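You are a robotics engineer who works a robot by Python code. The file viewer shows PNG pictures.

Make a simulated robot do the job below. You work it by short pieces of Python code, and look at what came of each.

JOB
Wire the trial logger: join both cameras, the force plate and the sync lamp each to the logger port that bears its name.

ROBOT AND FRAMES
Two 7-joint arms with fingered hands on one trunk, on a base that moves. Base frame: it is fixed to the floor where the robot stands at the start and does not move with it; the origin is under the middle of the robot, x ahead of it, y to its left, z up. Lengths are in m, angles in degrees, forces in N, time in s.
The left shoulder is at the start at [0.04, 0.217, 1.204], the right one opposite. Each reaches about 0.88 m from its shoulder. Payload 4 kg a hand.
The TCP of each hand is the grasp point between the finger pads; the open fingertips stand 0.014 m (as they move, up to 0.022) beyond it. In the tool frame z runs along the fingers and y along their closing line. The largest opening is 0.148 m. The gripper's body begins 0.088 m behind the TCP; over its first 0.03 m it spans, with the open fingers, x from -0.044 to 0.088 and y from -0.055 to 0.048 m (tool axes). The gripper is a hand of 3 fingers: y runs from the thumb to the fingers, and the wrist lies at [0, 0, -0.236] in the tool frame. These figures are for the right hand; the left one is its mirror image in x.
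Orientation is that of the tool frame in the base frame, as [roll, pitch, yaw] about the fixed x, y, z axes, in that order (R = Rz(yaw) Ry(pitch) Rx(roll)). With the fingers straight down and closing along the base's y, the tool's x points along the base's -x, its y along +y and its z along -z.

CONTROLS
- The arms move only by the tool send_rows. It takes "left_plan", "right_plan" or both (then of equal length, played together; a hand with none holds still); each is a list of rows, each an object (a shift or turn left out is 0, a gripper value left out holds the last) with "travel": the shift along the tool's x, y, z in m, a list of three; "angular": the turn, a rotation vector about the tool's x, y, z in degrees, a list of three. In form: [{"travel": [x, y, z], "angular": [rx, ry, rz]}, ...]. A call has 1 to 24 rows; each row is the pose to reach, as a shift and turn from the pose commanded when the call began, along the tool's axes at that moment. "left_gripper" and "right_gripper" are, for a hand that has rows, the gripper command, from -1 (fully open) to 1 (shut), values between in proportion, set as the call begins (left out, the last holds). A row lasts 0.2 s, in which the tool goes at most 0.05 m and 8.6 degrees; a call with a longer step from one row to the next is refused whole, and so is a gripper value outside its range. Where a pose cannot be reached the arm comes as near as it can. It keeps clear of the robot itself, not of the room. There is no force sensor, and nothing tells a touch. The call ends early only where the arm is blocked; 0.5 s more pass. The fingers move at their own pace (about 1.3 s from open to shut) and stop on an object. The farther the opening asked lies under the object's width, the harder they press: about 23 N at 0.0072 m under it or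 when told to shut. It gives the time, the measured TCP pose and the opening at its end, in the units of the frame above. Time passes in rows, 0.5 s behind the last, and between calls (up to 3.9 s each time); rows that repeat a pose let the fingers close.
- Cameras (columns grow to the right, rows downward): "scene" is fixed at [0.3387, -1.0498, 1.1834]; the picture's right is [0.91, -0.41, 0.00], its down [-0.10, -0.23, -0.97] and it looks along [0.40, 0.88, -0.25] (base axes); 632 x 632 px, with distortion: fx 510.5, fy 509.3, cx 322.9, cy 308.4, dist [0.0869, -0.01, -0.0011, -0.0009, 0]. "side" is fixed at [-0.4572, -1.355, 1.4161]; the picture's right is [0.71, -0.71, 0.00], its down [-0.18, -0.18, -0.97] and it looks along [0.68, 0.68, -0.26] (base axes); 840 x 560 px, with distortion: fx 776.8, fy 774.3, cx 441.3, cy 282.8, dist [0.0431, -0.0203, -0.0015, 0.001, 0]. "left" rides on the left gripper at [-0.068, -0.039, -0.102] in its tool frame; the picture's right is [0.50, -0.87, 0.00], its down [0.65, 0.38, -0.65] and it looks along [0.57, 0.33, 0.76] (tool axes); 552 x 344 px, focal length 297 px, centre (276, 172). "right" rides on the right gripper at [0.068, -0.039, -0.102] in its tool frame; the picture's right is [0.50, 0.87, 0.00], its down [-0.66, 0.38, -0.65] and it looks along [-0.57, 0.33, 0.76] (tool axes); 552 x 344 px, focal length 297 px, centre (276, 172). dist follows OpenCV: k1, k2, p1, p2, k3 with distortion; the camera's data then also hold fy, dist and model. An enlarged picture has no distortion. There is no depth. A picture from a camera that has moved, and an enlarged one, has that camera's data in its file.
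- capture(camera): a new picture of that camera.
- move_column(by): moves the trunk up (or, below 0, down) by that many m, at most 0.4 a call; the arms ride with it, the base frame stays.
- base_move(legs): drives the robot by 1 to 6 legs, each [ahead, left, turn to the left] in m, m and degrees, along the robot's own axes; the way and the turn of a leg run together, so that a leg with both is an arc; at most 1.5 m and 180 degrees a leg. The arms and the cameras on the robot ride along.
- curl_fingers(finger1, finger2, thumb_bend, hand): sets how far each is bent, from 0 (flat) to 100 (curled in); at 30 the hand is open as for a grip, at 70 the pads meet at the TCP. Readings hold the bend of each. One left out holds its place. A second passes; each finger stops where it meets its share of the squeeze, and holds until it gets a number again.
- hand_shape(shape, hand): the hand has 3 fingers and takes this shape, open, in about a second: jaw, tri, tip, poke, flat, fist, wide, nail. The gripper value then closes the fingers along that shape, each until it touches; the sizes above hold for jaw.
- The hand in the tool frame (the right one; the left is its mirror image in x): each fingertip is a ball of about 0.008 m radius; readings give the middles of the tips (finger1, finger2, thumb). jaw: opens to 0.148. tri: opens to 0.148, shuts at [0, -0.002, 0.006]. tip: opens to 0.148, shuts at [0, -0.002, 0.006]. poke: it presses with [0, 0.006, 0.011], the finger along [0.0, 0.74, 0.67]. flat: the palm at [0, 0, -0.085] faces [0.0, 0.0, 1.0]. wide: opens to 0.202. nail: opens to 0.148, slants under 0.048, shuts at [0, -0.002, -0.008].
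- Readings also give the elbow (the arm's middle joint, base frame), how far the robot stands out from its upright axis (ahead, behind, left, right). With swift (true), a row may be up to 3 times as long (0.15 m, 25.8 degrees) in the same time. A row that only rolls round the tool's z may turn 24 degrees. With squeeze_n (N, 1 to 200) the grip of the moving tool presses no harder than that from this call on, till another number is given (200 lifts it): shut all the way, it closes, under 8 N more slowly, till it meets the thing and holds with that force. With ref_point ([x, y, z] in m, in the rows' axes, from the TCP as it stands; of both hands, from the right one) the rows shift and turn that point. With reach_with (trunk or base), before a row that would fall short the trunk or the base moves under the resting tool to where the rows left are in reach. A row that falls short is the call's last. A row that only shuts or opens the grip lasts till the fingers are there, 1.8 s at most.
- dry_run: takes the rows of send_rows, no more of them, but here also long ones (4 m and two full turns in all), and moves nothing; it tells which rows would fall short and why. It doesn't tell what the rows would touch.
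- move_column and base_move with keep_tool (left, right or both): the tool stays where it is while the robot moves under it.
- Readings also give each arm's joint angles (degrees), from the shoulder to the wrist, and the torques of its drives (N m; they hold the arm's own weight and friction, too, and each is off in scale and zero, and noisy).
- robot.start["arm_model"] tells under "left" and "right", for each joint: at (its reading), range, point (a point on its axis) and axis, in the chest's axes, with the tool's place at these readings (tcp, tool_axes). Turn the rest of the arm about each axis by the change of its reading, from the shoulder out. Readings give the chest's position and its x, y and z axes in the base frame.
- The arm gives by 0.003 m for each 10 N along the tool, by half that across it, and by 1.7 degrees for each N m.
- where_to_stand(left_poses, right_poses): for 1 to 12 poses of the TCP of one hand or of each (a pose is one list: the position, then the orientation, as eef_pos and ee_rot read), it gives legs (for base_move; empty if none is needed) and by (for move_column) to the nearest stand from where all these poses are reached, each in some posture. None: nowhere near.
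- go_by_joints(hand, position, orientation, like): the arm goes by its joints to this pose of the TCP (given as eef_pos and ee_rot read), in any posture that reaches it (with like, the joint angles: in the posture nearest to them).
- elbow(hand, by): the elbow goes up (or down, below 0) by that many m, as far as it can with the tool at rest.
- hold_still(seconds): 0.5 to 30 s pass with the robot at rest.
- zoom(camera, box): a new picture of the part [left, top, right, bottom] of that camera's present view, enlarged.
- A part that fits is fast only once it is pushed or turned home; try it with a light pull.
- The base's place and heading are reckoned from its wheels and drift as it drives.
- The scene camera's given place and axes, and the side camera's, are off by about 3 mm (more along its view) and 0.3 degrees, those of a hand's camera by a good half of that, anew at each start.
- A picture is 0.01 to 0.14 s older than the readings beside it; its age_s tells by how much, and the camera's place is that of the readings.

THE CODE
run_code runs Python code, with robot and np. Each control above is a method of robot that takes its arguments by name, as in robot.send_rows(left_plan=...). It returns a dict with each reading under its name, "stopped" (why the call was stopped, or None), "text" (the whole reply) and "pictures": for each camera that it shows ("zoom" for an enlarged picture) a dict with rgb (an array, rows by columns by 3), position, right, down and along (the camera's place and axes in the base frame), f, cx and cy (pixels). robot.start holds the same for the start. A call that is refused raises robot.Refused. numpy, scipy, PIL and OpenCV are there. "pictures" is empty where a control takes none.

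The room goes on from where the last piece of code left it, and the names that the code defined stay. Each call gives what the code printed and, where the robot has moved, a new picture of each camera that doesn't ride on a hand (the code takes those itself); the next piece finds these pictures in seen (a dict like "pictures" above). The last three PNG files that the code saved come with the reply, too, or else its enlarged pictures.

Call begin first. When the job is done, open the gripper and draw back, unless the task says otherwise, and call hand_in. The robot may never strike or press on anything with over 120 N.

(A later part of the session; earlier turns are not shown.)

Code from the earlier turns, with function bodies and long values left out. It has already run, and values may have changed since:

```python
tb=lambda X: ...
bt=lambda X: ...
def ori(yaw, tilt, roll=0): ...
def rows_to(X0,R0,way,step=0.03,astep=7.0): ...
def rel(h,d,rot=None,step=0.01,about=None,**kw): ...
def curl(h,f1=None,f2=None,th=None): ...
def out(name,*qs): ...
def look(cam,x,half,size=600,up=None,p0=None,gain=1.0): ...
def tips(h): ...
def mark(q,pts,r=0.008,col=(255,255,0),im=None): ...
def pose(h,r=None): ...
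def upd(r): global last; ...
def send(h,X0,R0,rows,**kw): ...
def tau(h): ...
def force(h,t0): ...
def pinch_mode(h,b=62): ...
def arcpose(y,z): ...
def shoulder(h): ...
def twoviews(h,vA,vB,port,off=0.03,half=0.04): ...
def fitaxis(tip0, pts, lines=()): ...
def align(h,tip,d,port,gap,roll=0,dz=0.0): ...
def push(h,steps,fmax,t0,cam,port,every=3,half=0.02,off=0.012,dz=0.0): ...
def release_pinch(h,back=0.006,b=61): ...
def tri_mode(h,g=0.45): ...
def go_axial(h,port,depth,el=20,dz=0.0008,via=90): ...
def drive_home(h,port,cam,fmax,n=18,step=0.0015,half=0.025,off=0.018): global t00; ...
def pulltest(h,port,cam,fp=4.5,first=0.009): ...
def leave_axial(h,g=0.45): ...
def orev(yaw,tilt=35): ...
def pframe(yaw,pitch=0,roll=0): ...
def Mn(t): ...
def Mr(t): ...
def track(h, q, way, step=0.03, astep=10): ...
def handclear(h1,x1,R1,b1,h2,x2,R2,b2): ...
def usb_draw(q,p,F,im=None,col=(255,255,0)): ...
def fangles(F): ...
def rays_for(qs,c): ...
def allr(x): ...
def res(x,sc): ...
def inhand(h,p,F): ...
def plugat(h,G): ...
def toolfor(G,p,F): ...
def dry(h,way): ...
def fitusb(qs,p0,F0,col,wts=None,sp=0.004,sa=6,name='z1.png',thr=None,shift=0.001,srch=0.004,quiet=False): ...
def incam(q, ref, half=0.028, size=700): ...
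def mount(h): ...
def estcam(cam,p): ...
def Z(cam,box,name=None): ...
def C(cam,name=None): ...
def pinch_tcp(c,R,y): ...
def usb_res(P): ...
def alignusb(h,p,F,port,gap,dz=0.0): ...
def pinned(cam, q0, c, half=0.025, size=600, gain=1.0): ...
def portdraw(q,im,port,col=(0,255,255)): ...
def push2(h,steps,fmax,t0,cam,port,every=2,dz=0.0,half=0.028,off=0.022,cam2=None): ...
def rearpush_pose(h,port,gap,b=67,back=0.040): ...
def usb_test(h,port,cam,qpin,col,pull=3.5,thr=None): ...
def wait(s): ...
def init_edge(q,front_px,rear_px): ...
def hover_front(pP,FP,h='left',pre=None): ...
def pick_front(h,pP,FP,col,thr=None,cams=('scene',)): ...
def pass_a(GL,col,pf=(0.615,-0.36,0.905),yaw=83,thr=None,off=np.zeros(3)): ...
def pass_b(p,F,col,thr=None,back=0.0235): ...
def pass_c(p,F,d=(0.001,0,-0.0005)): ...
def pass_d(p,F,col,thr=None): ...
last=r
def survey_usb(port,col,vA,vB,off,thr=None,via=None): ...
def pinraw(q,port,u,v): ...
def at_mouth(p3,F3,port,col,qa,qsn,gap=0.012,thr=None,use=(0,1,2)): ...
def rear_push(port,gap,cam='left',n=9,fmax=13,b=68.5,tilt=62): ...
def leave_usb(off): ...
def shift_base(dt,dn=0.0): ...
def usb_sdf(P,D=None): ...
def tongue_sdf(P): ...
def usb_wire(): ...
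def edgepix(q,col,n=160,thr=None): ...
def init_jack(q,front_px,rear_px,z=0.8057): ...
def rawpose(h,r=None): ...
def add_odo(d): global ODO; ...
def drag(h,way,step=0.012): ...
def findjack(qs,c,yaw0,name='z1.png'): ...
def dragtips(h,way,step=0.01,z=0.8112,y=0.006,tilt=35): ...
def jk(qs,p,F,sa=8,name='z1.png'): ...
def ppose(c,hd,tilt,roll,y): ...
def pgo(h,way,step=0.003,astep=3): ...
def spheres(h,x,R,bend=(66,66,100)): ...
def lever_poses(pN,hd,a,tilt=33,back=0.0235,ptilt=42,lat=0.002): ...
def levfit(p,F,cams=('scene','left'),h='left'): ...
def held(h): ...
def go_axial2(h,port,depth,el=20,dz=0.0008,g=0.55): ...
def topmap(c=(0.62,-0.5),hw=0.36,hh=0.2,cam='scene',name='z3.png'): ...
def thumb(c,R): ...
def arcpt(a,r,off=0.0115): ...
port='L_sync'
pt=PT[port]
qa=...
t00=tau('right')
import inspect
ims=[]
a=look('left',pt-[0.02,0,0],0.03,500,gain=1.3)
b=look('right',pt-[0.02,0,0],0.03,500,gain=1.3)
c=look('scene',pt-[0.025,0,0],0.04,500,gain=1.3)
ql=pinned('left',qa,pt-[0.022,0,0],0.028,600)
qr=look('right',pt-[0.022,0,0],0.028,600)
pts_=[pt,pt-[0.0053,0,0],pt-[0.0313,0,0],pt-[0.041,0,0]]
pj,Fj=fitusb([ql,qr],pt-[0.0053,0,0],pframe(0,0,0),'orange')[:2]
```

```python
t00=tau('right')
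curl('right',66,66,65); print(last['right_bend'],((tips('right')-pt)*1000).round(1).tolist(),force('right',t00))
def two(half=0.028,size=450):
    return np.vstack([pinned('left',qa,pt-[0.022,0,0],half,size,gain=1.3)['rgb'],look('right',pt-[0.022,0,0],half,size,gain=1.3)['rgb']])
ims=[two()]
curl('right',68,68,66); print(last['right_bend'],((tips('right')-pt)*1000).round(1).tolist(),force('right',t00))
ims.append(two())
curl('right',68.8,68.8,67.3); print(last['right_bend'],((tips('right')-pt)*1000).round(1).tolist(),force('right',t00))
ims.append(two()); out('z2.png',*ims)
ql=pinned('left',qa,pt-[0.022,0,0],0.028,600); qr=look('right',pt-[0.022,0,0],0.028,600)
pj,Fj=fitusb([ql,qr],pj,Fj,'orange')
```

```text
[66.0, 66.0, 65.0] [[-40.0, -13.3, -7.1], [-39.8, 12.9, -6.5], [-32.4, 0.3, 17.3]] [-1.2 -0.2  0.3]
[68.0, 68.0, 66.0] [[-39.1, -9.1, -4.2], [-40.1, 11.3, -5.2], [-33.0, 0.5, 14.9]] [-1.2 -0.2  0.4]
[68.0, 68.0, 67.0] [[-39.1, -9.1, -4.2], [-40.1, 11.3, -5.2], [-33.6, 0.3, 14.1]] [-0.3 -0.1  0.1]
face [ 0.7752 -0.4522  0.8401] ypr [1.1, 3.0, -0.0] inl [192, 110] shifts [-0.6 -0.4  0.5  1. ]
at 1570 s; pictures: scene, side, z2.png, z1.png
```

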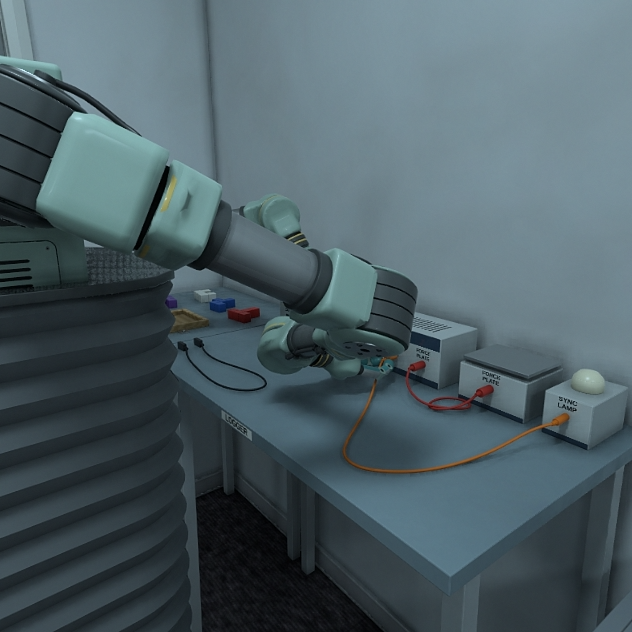

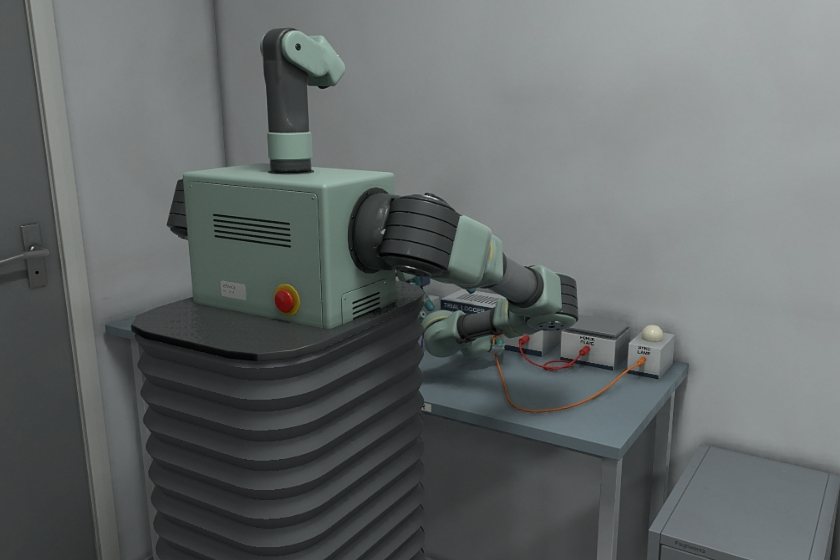

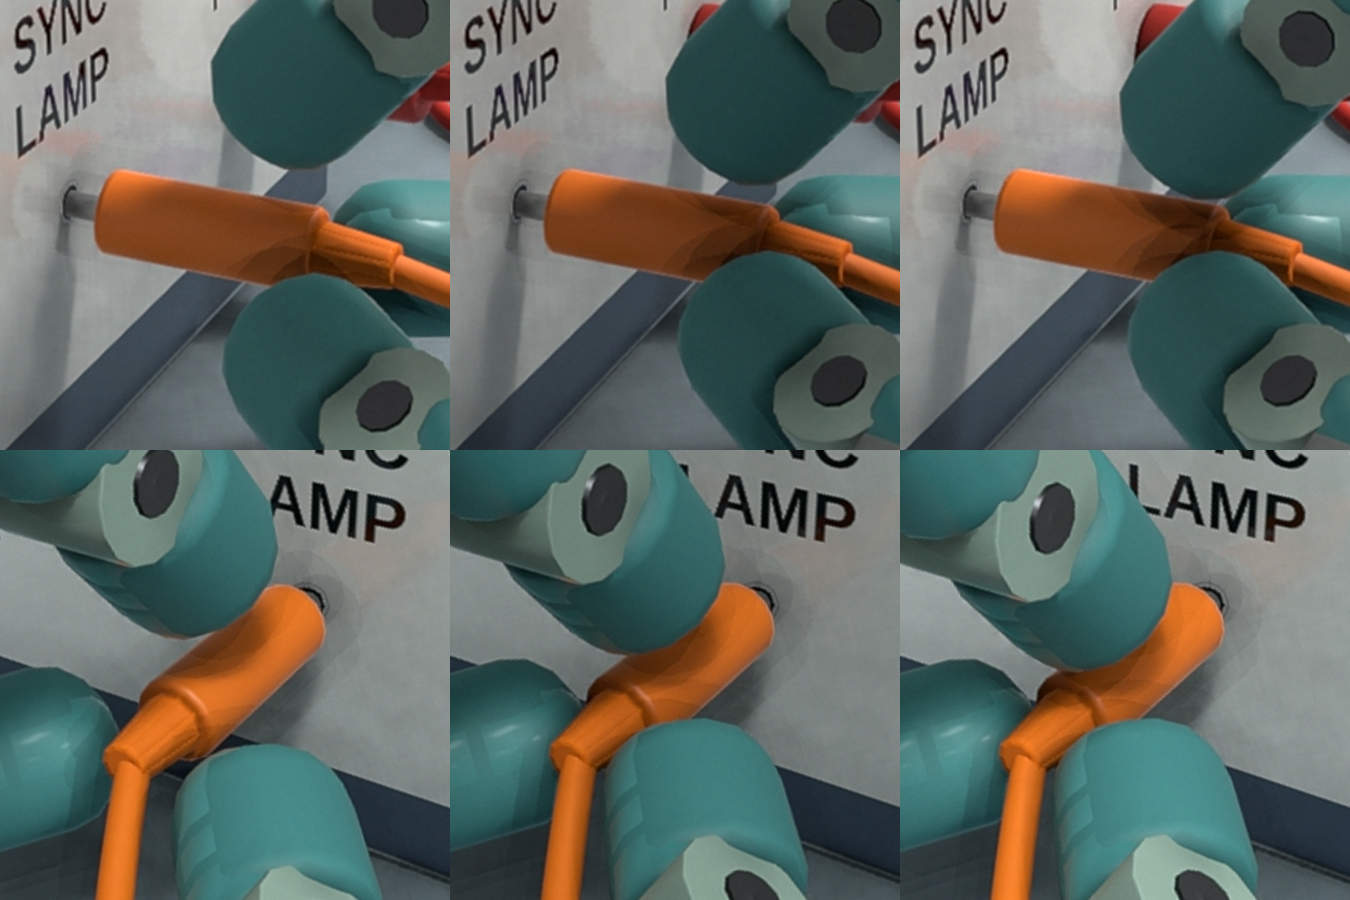

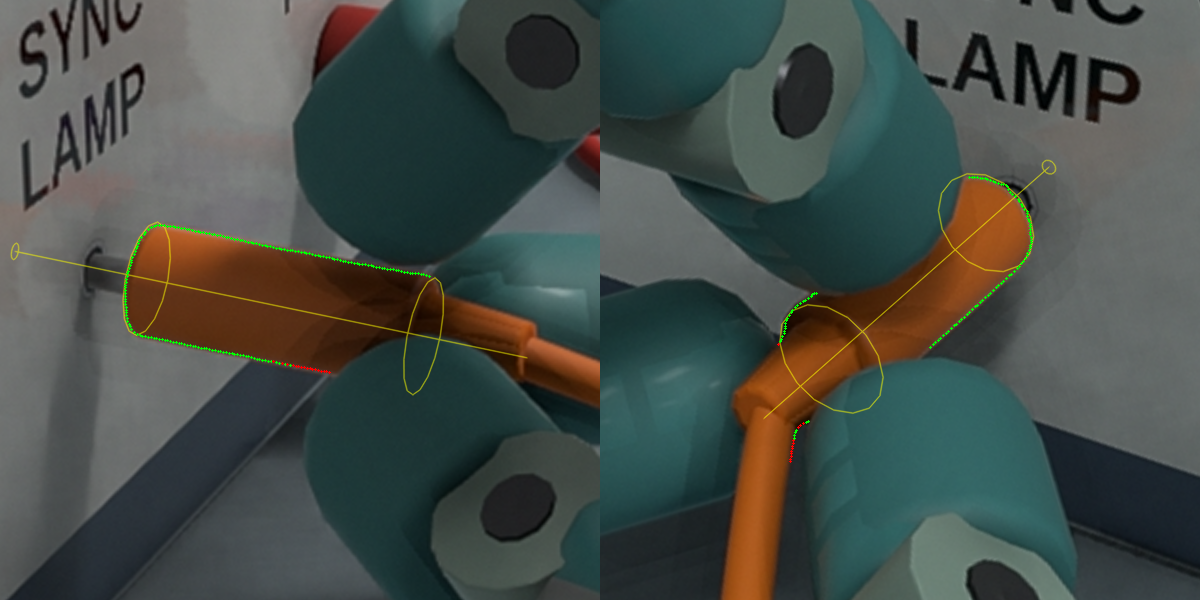

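```python
curl('right',70,70); wait(0.5); print(last['right_bend'],((tips('right')-pt)*1000).round(1).tolist(),force('right',t00))
def fit2():
    global pj,Fj
    ql=pinned('left',qa,pt-[0.022,0,0],0.028,600); qr=look('right',pt-[0.022,0,0],0.028,600)
    pj,Fj=fitusb([ql,qr],pj,Fj,'orange'); print('gap',((pt-pj)*1000).round(1))
fit2()
```

```text
[68.0, 69.0, 67.0] [[-36.4, -9.7, -3.9], [-38.1, 8.0, -2.3], [-32.5, -0.4, 14.0]] [-0.8  0.5 -1.3]
face [ 0.7748 -0.4517  0.8403] ypr [3.1, 0.5, -0.1] inl [169, 85] shifts [-0.2 -0.2  0.3  0.4]
gap [ 5.9 -0.3 -0.1]
at 1572 s; pictures: scene, side, z1.png
```

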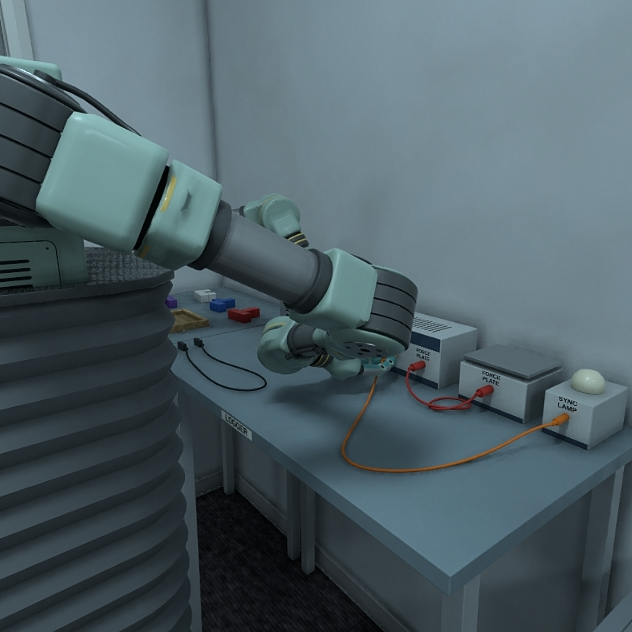

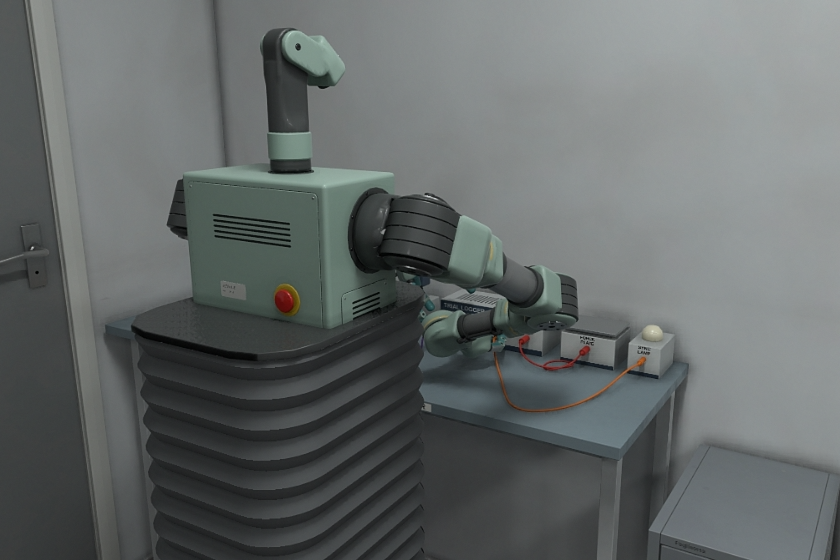

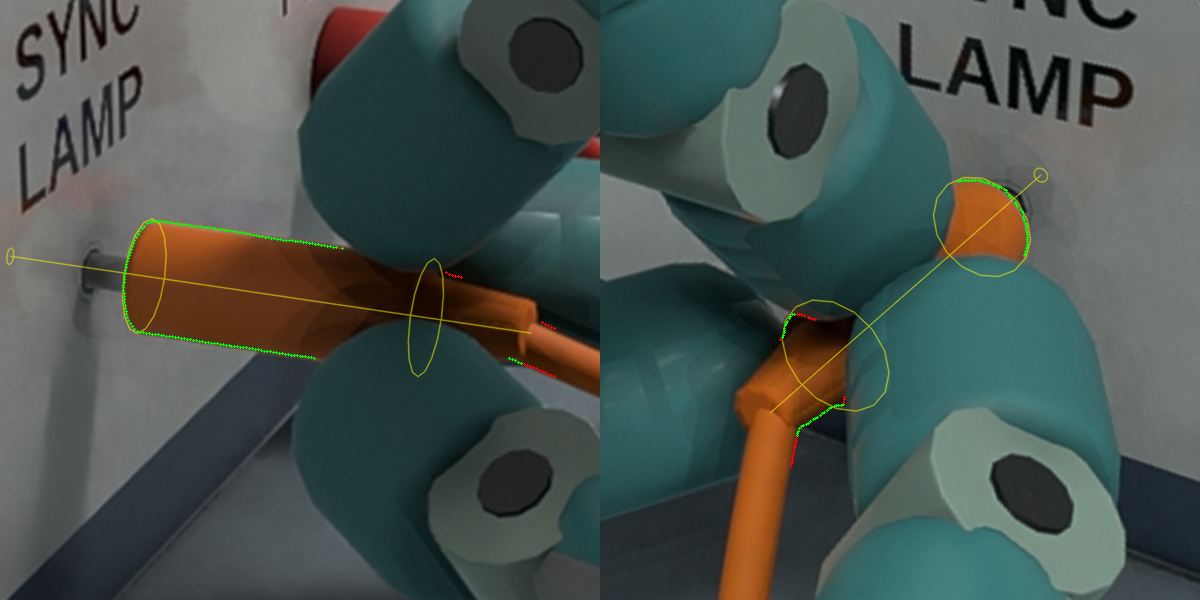

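```python
rel('right',[0,0.001,0]); print(force('right',t00))
for i in range(4):
    rel('right',[0.0013,0,0]); F=force('right',t00); print(i,F,tb(rawpose('right')[0]).round(4),last['right_fingertips'])
fit2()
```

```text
[0.3 0.4 0.8]
0 [-2.6  0.9 -2.2] [ 0.7388 -0.4495  0.8414] [[0.0101, 0.0059, 0.0073], [-0.0105, 0.0073, 0.0067], [-0.0001, -0.0137, 0.006]]
1 [-3.2  0.6 -0.5] [ 0.7384 -0.4492  0.8421] [[0.0071, 0.0104, 0.0061], [-0.0076, 0.0041, 0.0054], [-0.0003, -0.0148, 0.007]]
2 [-2.3  3.2 -3.2] [ 0.7401 -0.4471  0.841 ] [[0.0073, 0.0071, 0.0067], [-0.0058, 0.0034, 0.0075], [-0.0002, -0.0139, 0.0048]]
3 [-6.   0.5 -2.4] [ 0.7409 -0.4505  0.8414] [[0.0065, 0.0058, 0.0055], [-0.0071, 0.0034, 0.0057], [0.0004, -0.0151, 0.0074]]
face [ 0.7761 -0.453   0.842 ] ypr [4.5, -4.1, -0.0] inl [140, 118] shifts [-1.2 -1.6 -0.4  2.1]
gap [ 4.5  1.  -1.8]
at 1576 s; pictures: scene, side, z1.png
```

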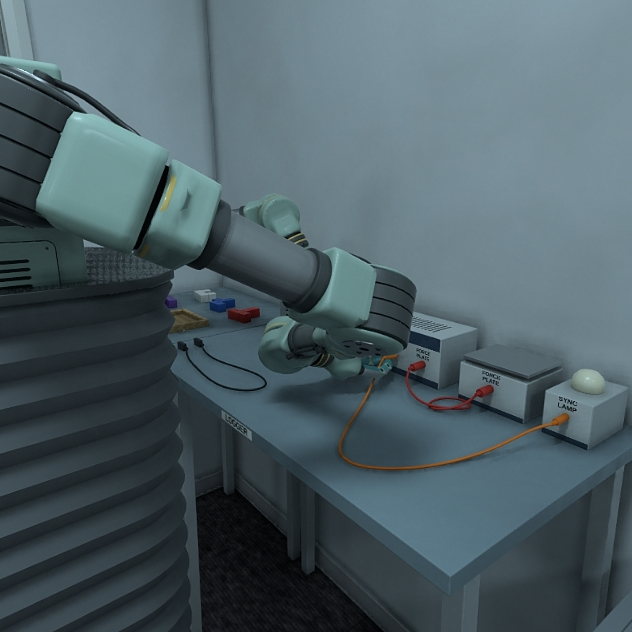

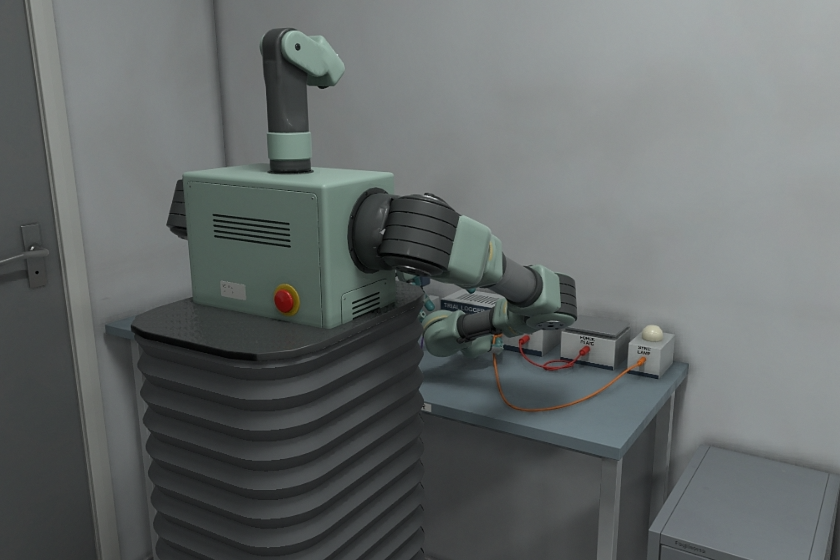

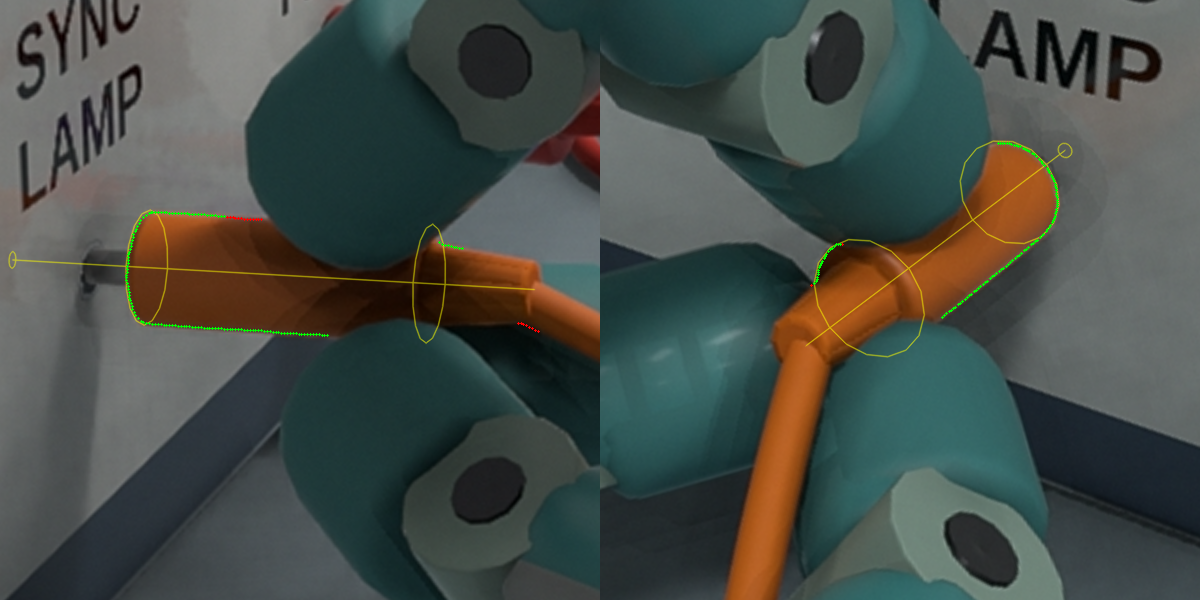

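```python
rel('right',[-0.002,0,0]); 
upd(robot.send_rows(right_plan=[{}]*4,right_gripper=0.55)); print(force('right',t00),last['right_fingertips'])
pj,Fj=pt-[0.0055,0,0],pframe(0,0,0); fit2(); print(tb(pose('right')[0]),tb(rawpose('right')[0]),((tips('right')-pt)*1000).round(1).tolist())
```

```text
[-0.1  0.1  0.3] [[0.0221, 0.0121, 0.0055], [-0.0208, 0.0122, 0.0065], [-0.0003, -0.0248, 0.005]]
face [ 0.7744 -0.4521  0.8405] ypr [0.6, -0.4, 0.0] inl [145, 123] shifts [-0.3 -0.2  0.6  0.7]
gap [ 6.2  0.1 -0.3]
[ 0.7406 -0.4506  0.8429] [ 0.7404 -0.4503  0.8432] [[-38.5, -20.7, -10.6], [-37.6, 22.2, -11.0], [-27.6, 1.7, 24.7]]
at 1578 s; pictures: scene, side, z1.png
```

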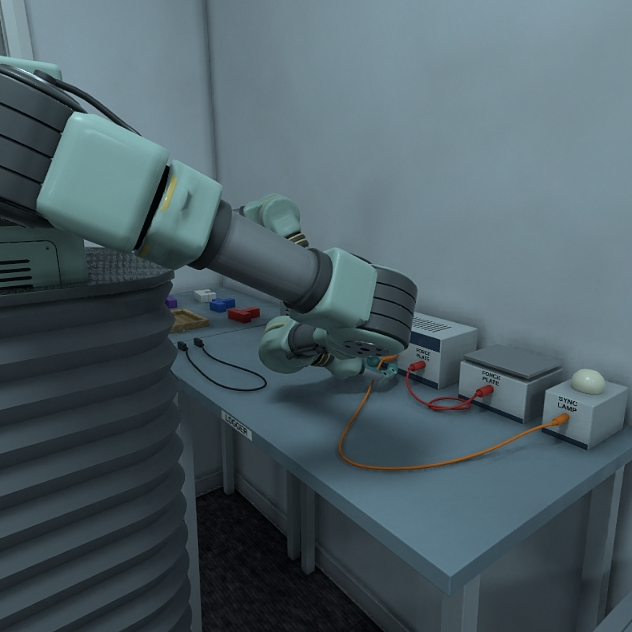

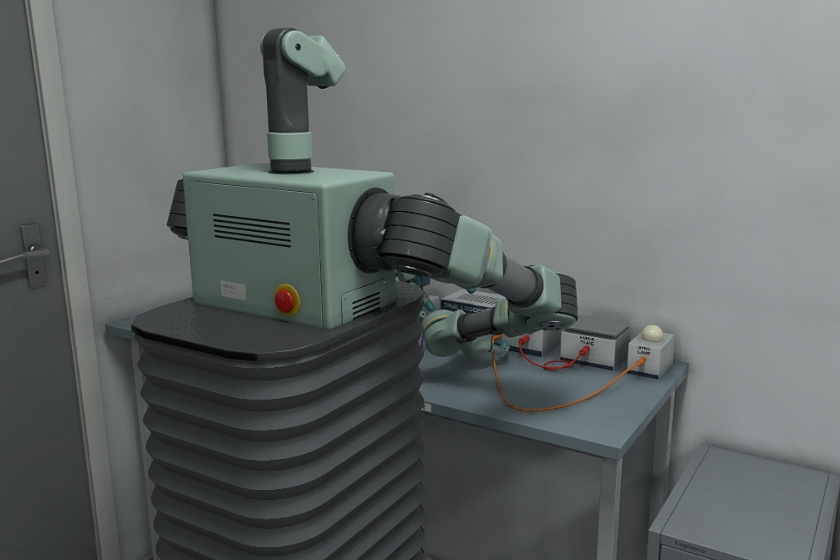

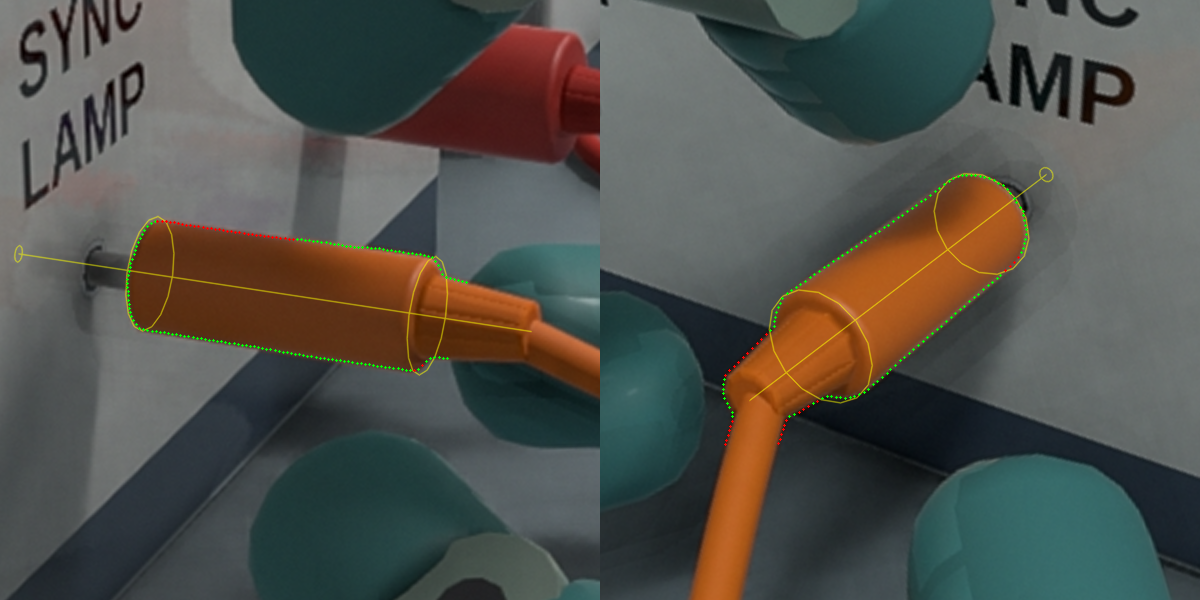

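```python
Ra=ori(180,-72); xa=pt+[-0.027,0.0003,0.0012]-tb(Ra@np.array([0,0,0.006]))
X0,R0=pose('right'); send('right',X0,R0,rows_to(X0,R0,[(bt(xa),Ra)],0.004,3)); print(tb(rawpose('right')[0])-xa)
t00=tau('right')
upd(robot.send_rows(right_plan=[{}]*4,right_gripper=0.78)); print(last['right_fingertips'],((tips('right')-pt)*1000).round(1).tolist(),force('right',t00))
im0=two()
upd(robot.send_rows(right_plan=[{}]*4,right_gripper=1.0)); print(last['right_fingertips'],((tips('right')-pt)*1000).round(1).tolist(),force('right',t00))
out('z2.png',im0,two()); fit2()
```

```text
[ 0.0002  0.     -0.0015]
[[0.0143, 0.0081, 0.0063], [-0.0135, 0.0083, 0.0064], [-0.0006, -0.0161, 0.0057]] [[-29.2, -14.0, -6.6], [-29.2, 13.8, -6.8], [-22.3, 0.9, 16.6]] [ 1.3  0.3 -0.8]
[[0.0099, 0.0047, 0.0057], [-0.0094, 0.0051, 0.0044], [-0.0002, -0.0097, 0.0052]] [[-28.7, -9.6, -3.2], [-30.1, 9.7, -3.2], [-24.8, 0.5, 10.7]] [3.2 0.8 0.3]
face [ 0.7738 -0.452   0.8408] ypr [2.0, -1.5, 0.0] inl [105, 78] shifts [ 0.1 -0.3  0.2  0.3]
gap [ 6.9 -0.  -0.6]
at 1582 s; pictures: scene, side, z2.png, z1.png
```

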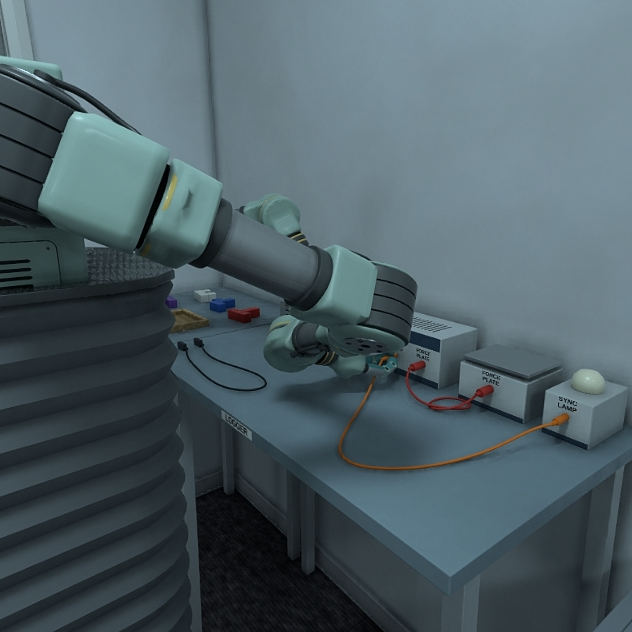

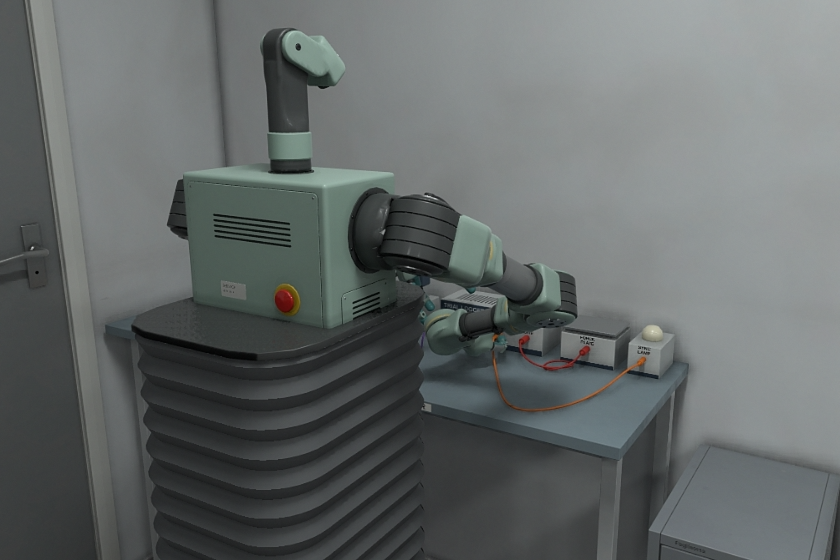

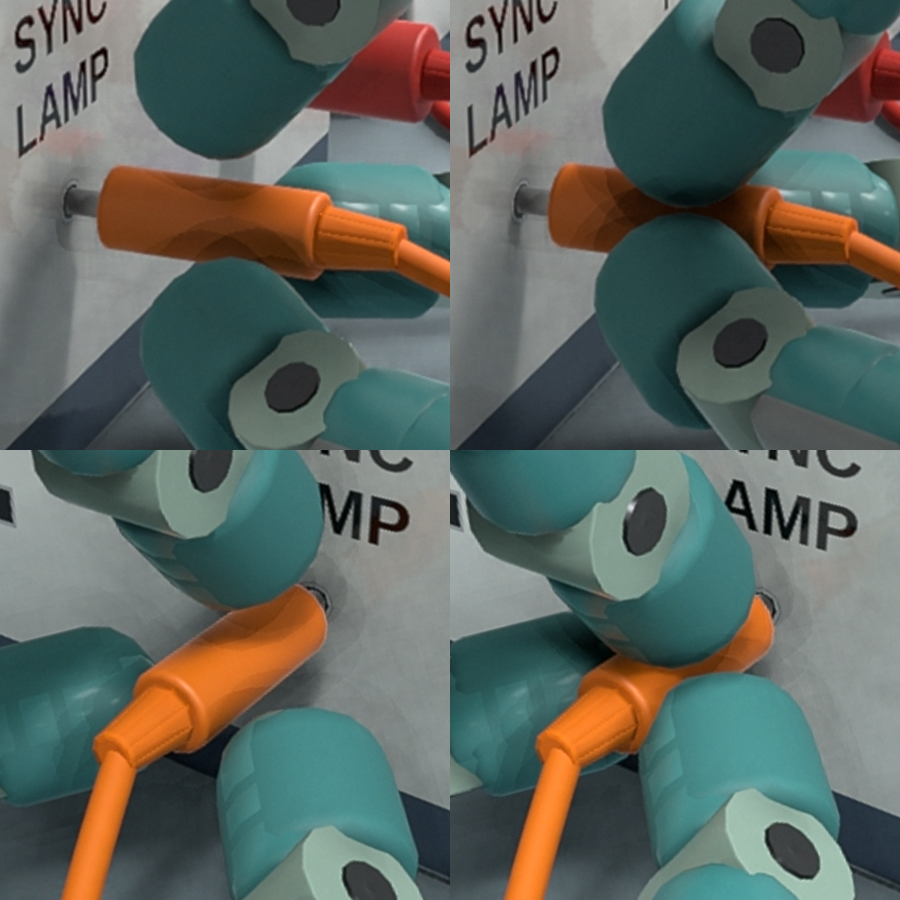

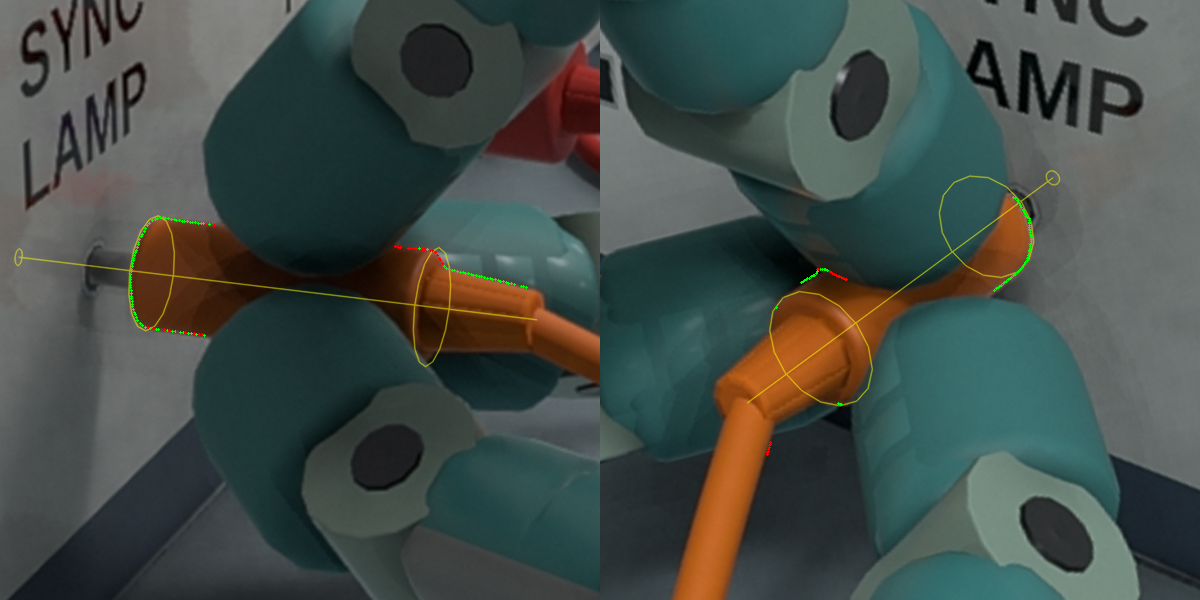

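```python
for i in range(8):
    rel('right',[0.0014,0,0]); F=force('right',t00); print(i,F,tb(rawpose('right')[0]).round(4),last['right_fingertips'])
    if F[0]<-10: break
fit2()
```

```text
0 [ 0.5 -0.1  0.9] [ 0.7501 -0.451   0.8437] [[0.0099, 0.0047, 0.0057], [-0.0094, 0.0051, 0.0044], [-0.0002, -0.0097, 0.0052]]
1 [-1.7  0.8  1.3] [ 0.7503 -0.4511  0.8436] [[0.0099, 0.0047, 0.0057], [-0.0094, 0.0051, 0.0044], [-0.0002, -0.0097, 0.0052]]
2 [-4.4  0.3  1.9] [ 0.7505 -0.4511  0.8436] [[0.0099, 0.0047, 0.0057], [-0.0094, 0.0051, 0.0044], [-0.0002, -0.0097, 0.0052]]
3 [-7.3  0.5  2.6] [ 0.7503 -0.4514  0.8427] [[0.0107, 0.0058, 0.0049], [-0.0094, 0.0051, 0.0044], [-0.0002, -0.0097, 0.0052]]
4 [-7.2  0.4  1.7] [ 0.7506 -0.4514  0.8443] [[0.0093, 0.0057, 0.0059], [-0.0086, 0.0067, 0.0053], [0.0001, -0.0086, 0.0036]]
5 [-10.2  -0.1   1.7] [ 0.7529 -0.451   0.8433] [[0.0093, 0.0057, 0.0059], [-0.0086, 0.0067, 0.0053], [-0.0006, -0.0081, 0.0044]]
face [ 0.7779 -0.4531  0.8406] ypr [2.2, 1.3, 0.0] inl [102, 69] shifts [-0.7 -1.9 -0.6  2.1]
gap [ 2.7  1.1 -0.4]
at 1585 s; pictures: scene, side, z1.png
```

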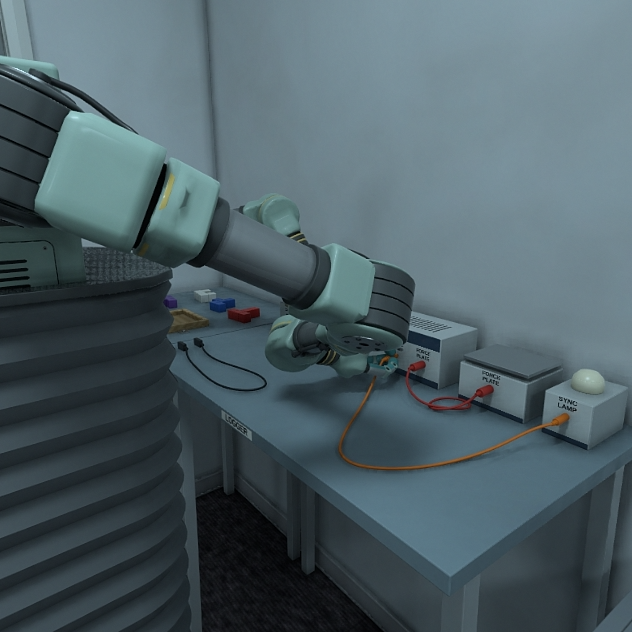

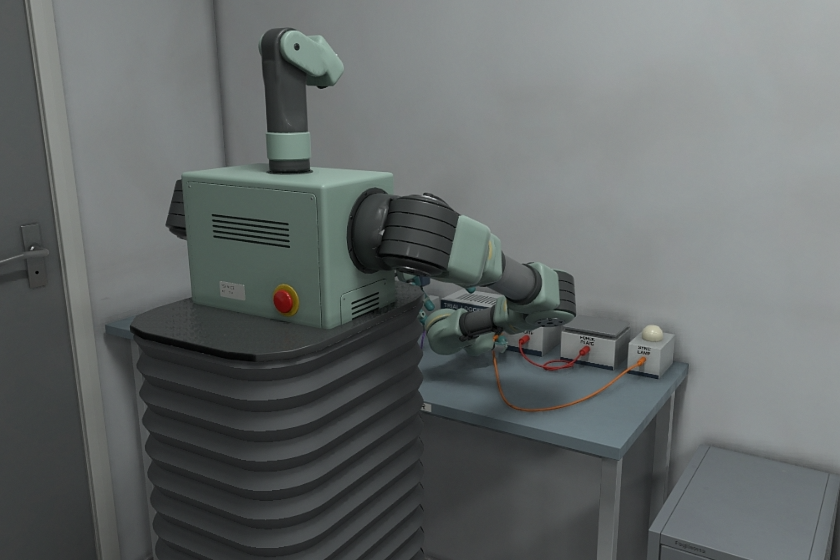

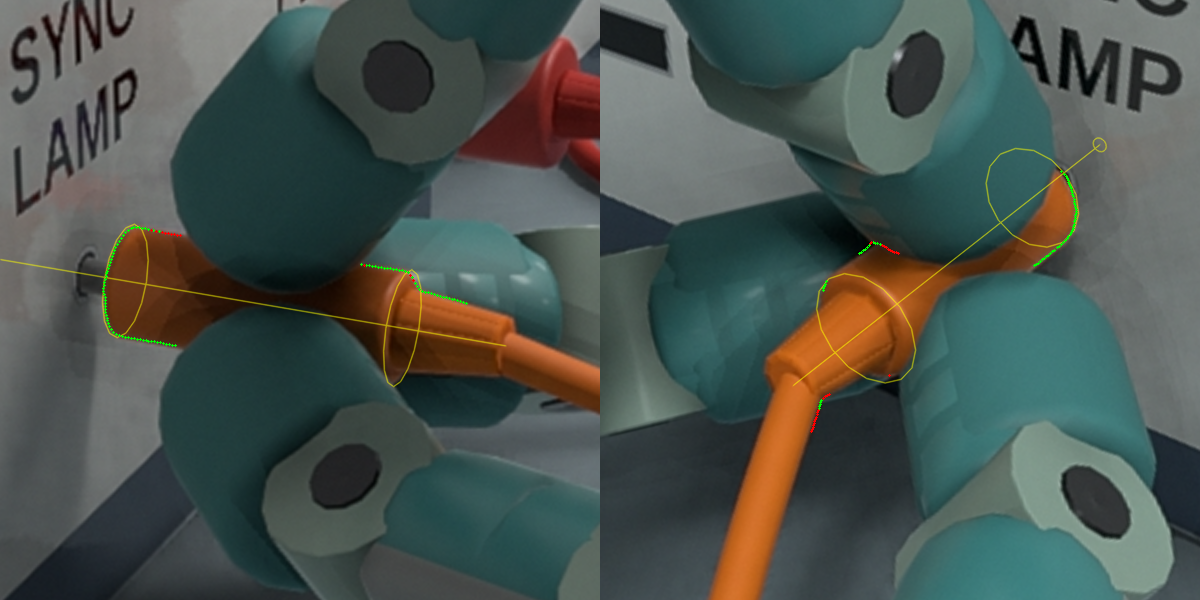

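```python
ims=[]
for i in range(6):
    rel('right',[0.0014,0,0.0001]); F=force('right',t00); print(i,F,tb(rawpose('right')[0]).round(4),last['right_fingertips'])
    ims.append(pinned('left',qa,pt-[0.018,0,0],0.025,400,gain=1.3))
    if F[0]<-17.5: break
out('z1.png',*ims[-4:])
```

```text
0 [-10.3   0.7   2. ] [ 0.753  -0.4509  0.8432] [[0.0093, 0.0057, 0.0059], [-0.0086, 0.0067, 0.0053], [-0.0006, -0.0081, 0.0044]]
1 [-13.5  -0.3   2.4] [ 0.7543 -0.4516  0.8431] [[0.0093, 0.0057, 0.0059], [-0.0086, 0.0067, 0.0053], [-0.0006, -0.0081, 0.0044]]
2 [-8.5  0.7  1.7] [ 0.7568 -0.4513  0.8429] [[0.0093, 0.0057, 0.0059], [-0.0086, 0.0067, 0.0053], [-0.0006, -0.0081, 0.0044]]
3 [-10.5   0.8   1.9] [ 0.757  -0.4513  0.8431] [[0.0093, 0.0057, 0.0059], [-0.0086, 0.0067, 0.0053], [-0.0006, -0.0081, 0.0044]]
4 [-14.2  -0.2   2.5] [ 0.7571 -0.4512  0.8432] [[0.0093, 0.0057, 0.0059], [-0.0086, 0.0067, 0.0053], [-0.0006, -0.0081, 0.0044]]
5 [-17.2  -0.8   3.6] [ 0.7574 -0.4512  0.8431] [[0.0093, 0.0057, 0.0059], [-0.0086, 0.0067, 0.0053], [-0.0006, -0.0081, 0.0044]]
at 1588 s; pictures: scene, side, z1.png
```

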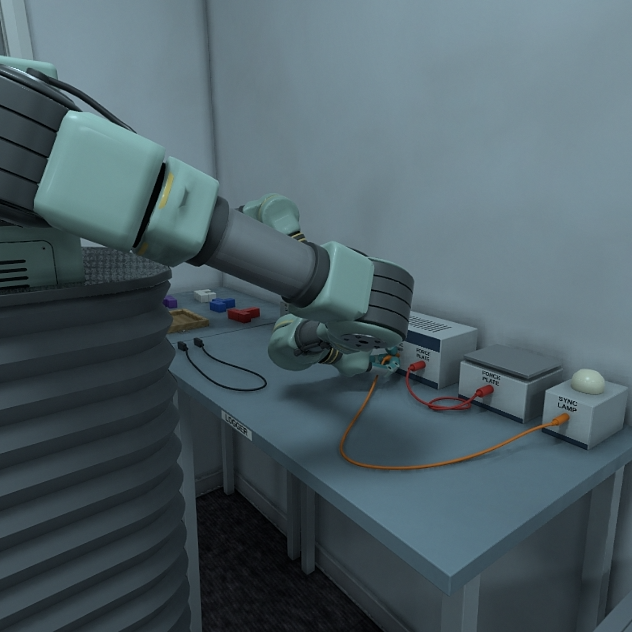

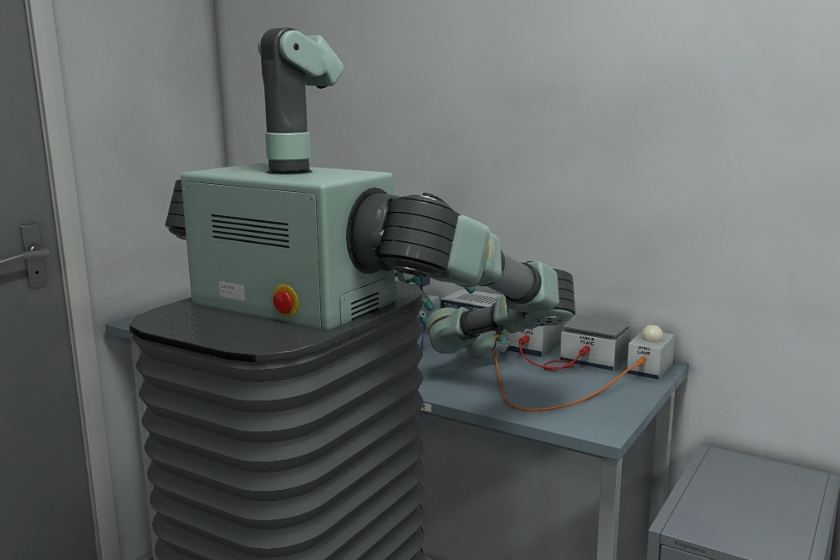

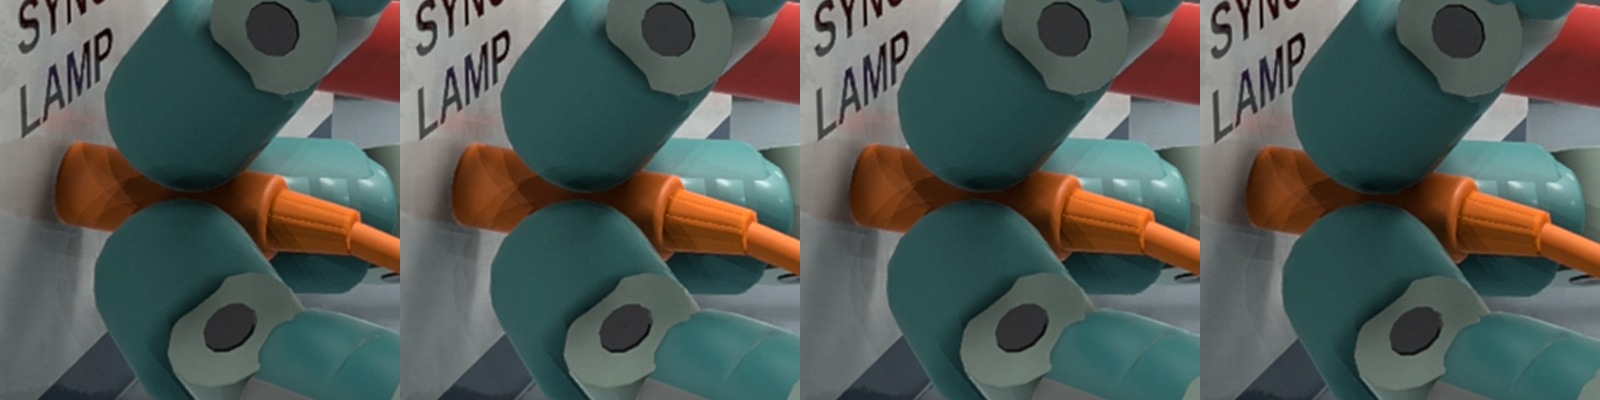

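```python
ims=pulltest('right',port,'left',fp=4.5,first=0.008)
upd(robot.send_rows(right_plan=[{}]*4,right_gripper=0.55)); print(force('right',t00))
out('z2.png',*ims)
pj,Fj=pt-[0.000,0,0],pframe(0,0,0); fit2()
```

```text
pull [ 2.6  3.  -0.3] [ 0.7554 -0.4511  0.8444]
pull [1.8 2.7 0.5] [ 0.7553 -0.451   0.8444]
pull [ 5.4  3.2 -0.3] [ 0.7551 -0.4512  0.8444]
press [-7.1  0.9  1.4] [ 0.7558 -0.4511  0.8445]
[-0.5  2.5  0.7]
[-1.   0.1 -0.1]
face [ 0.7809 -0.452   0.8407] ypr [1.7, 0.2, -0.0] inl [112, 119] shifts [-0.5 -0.8  0.4  1.3]
gap [-0.2 -0.1 -0.5]
at 1594 s; pictures: scene, side, z2.png, z1.png
```

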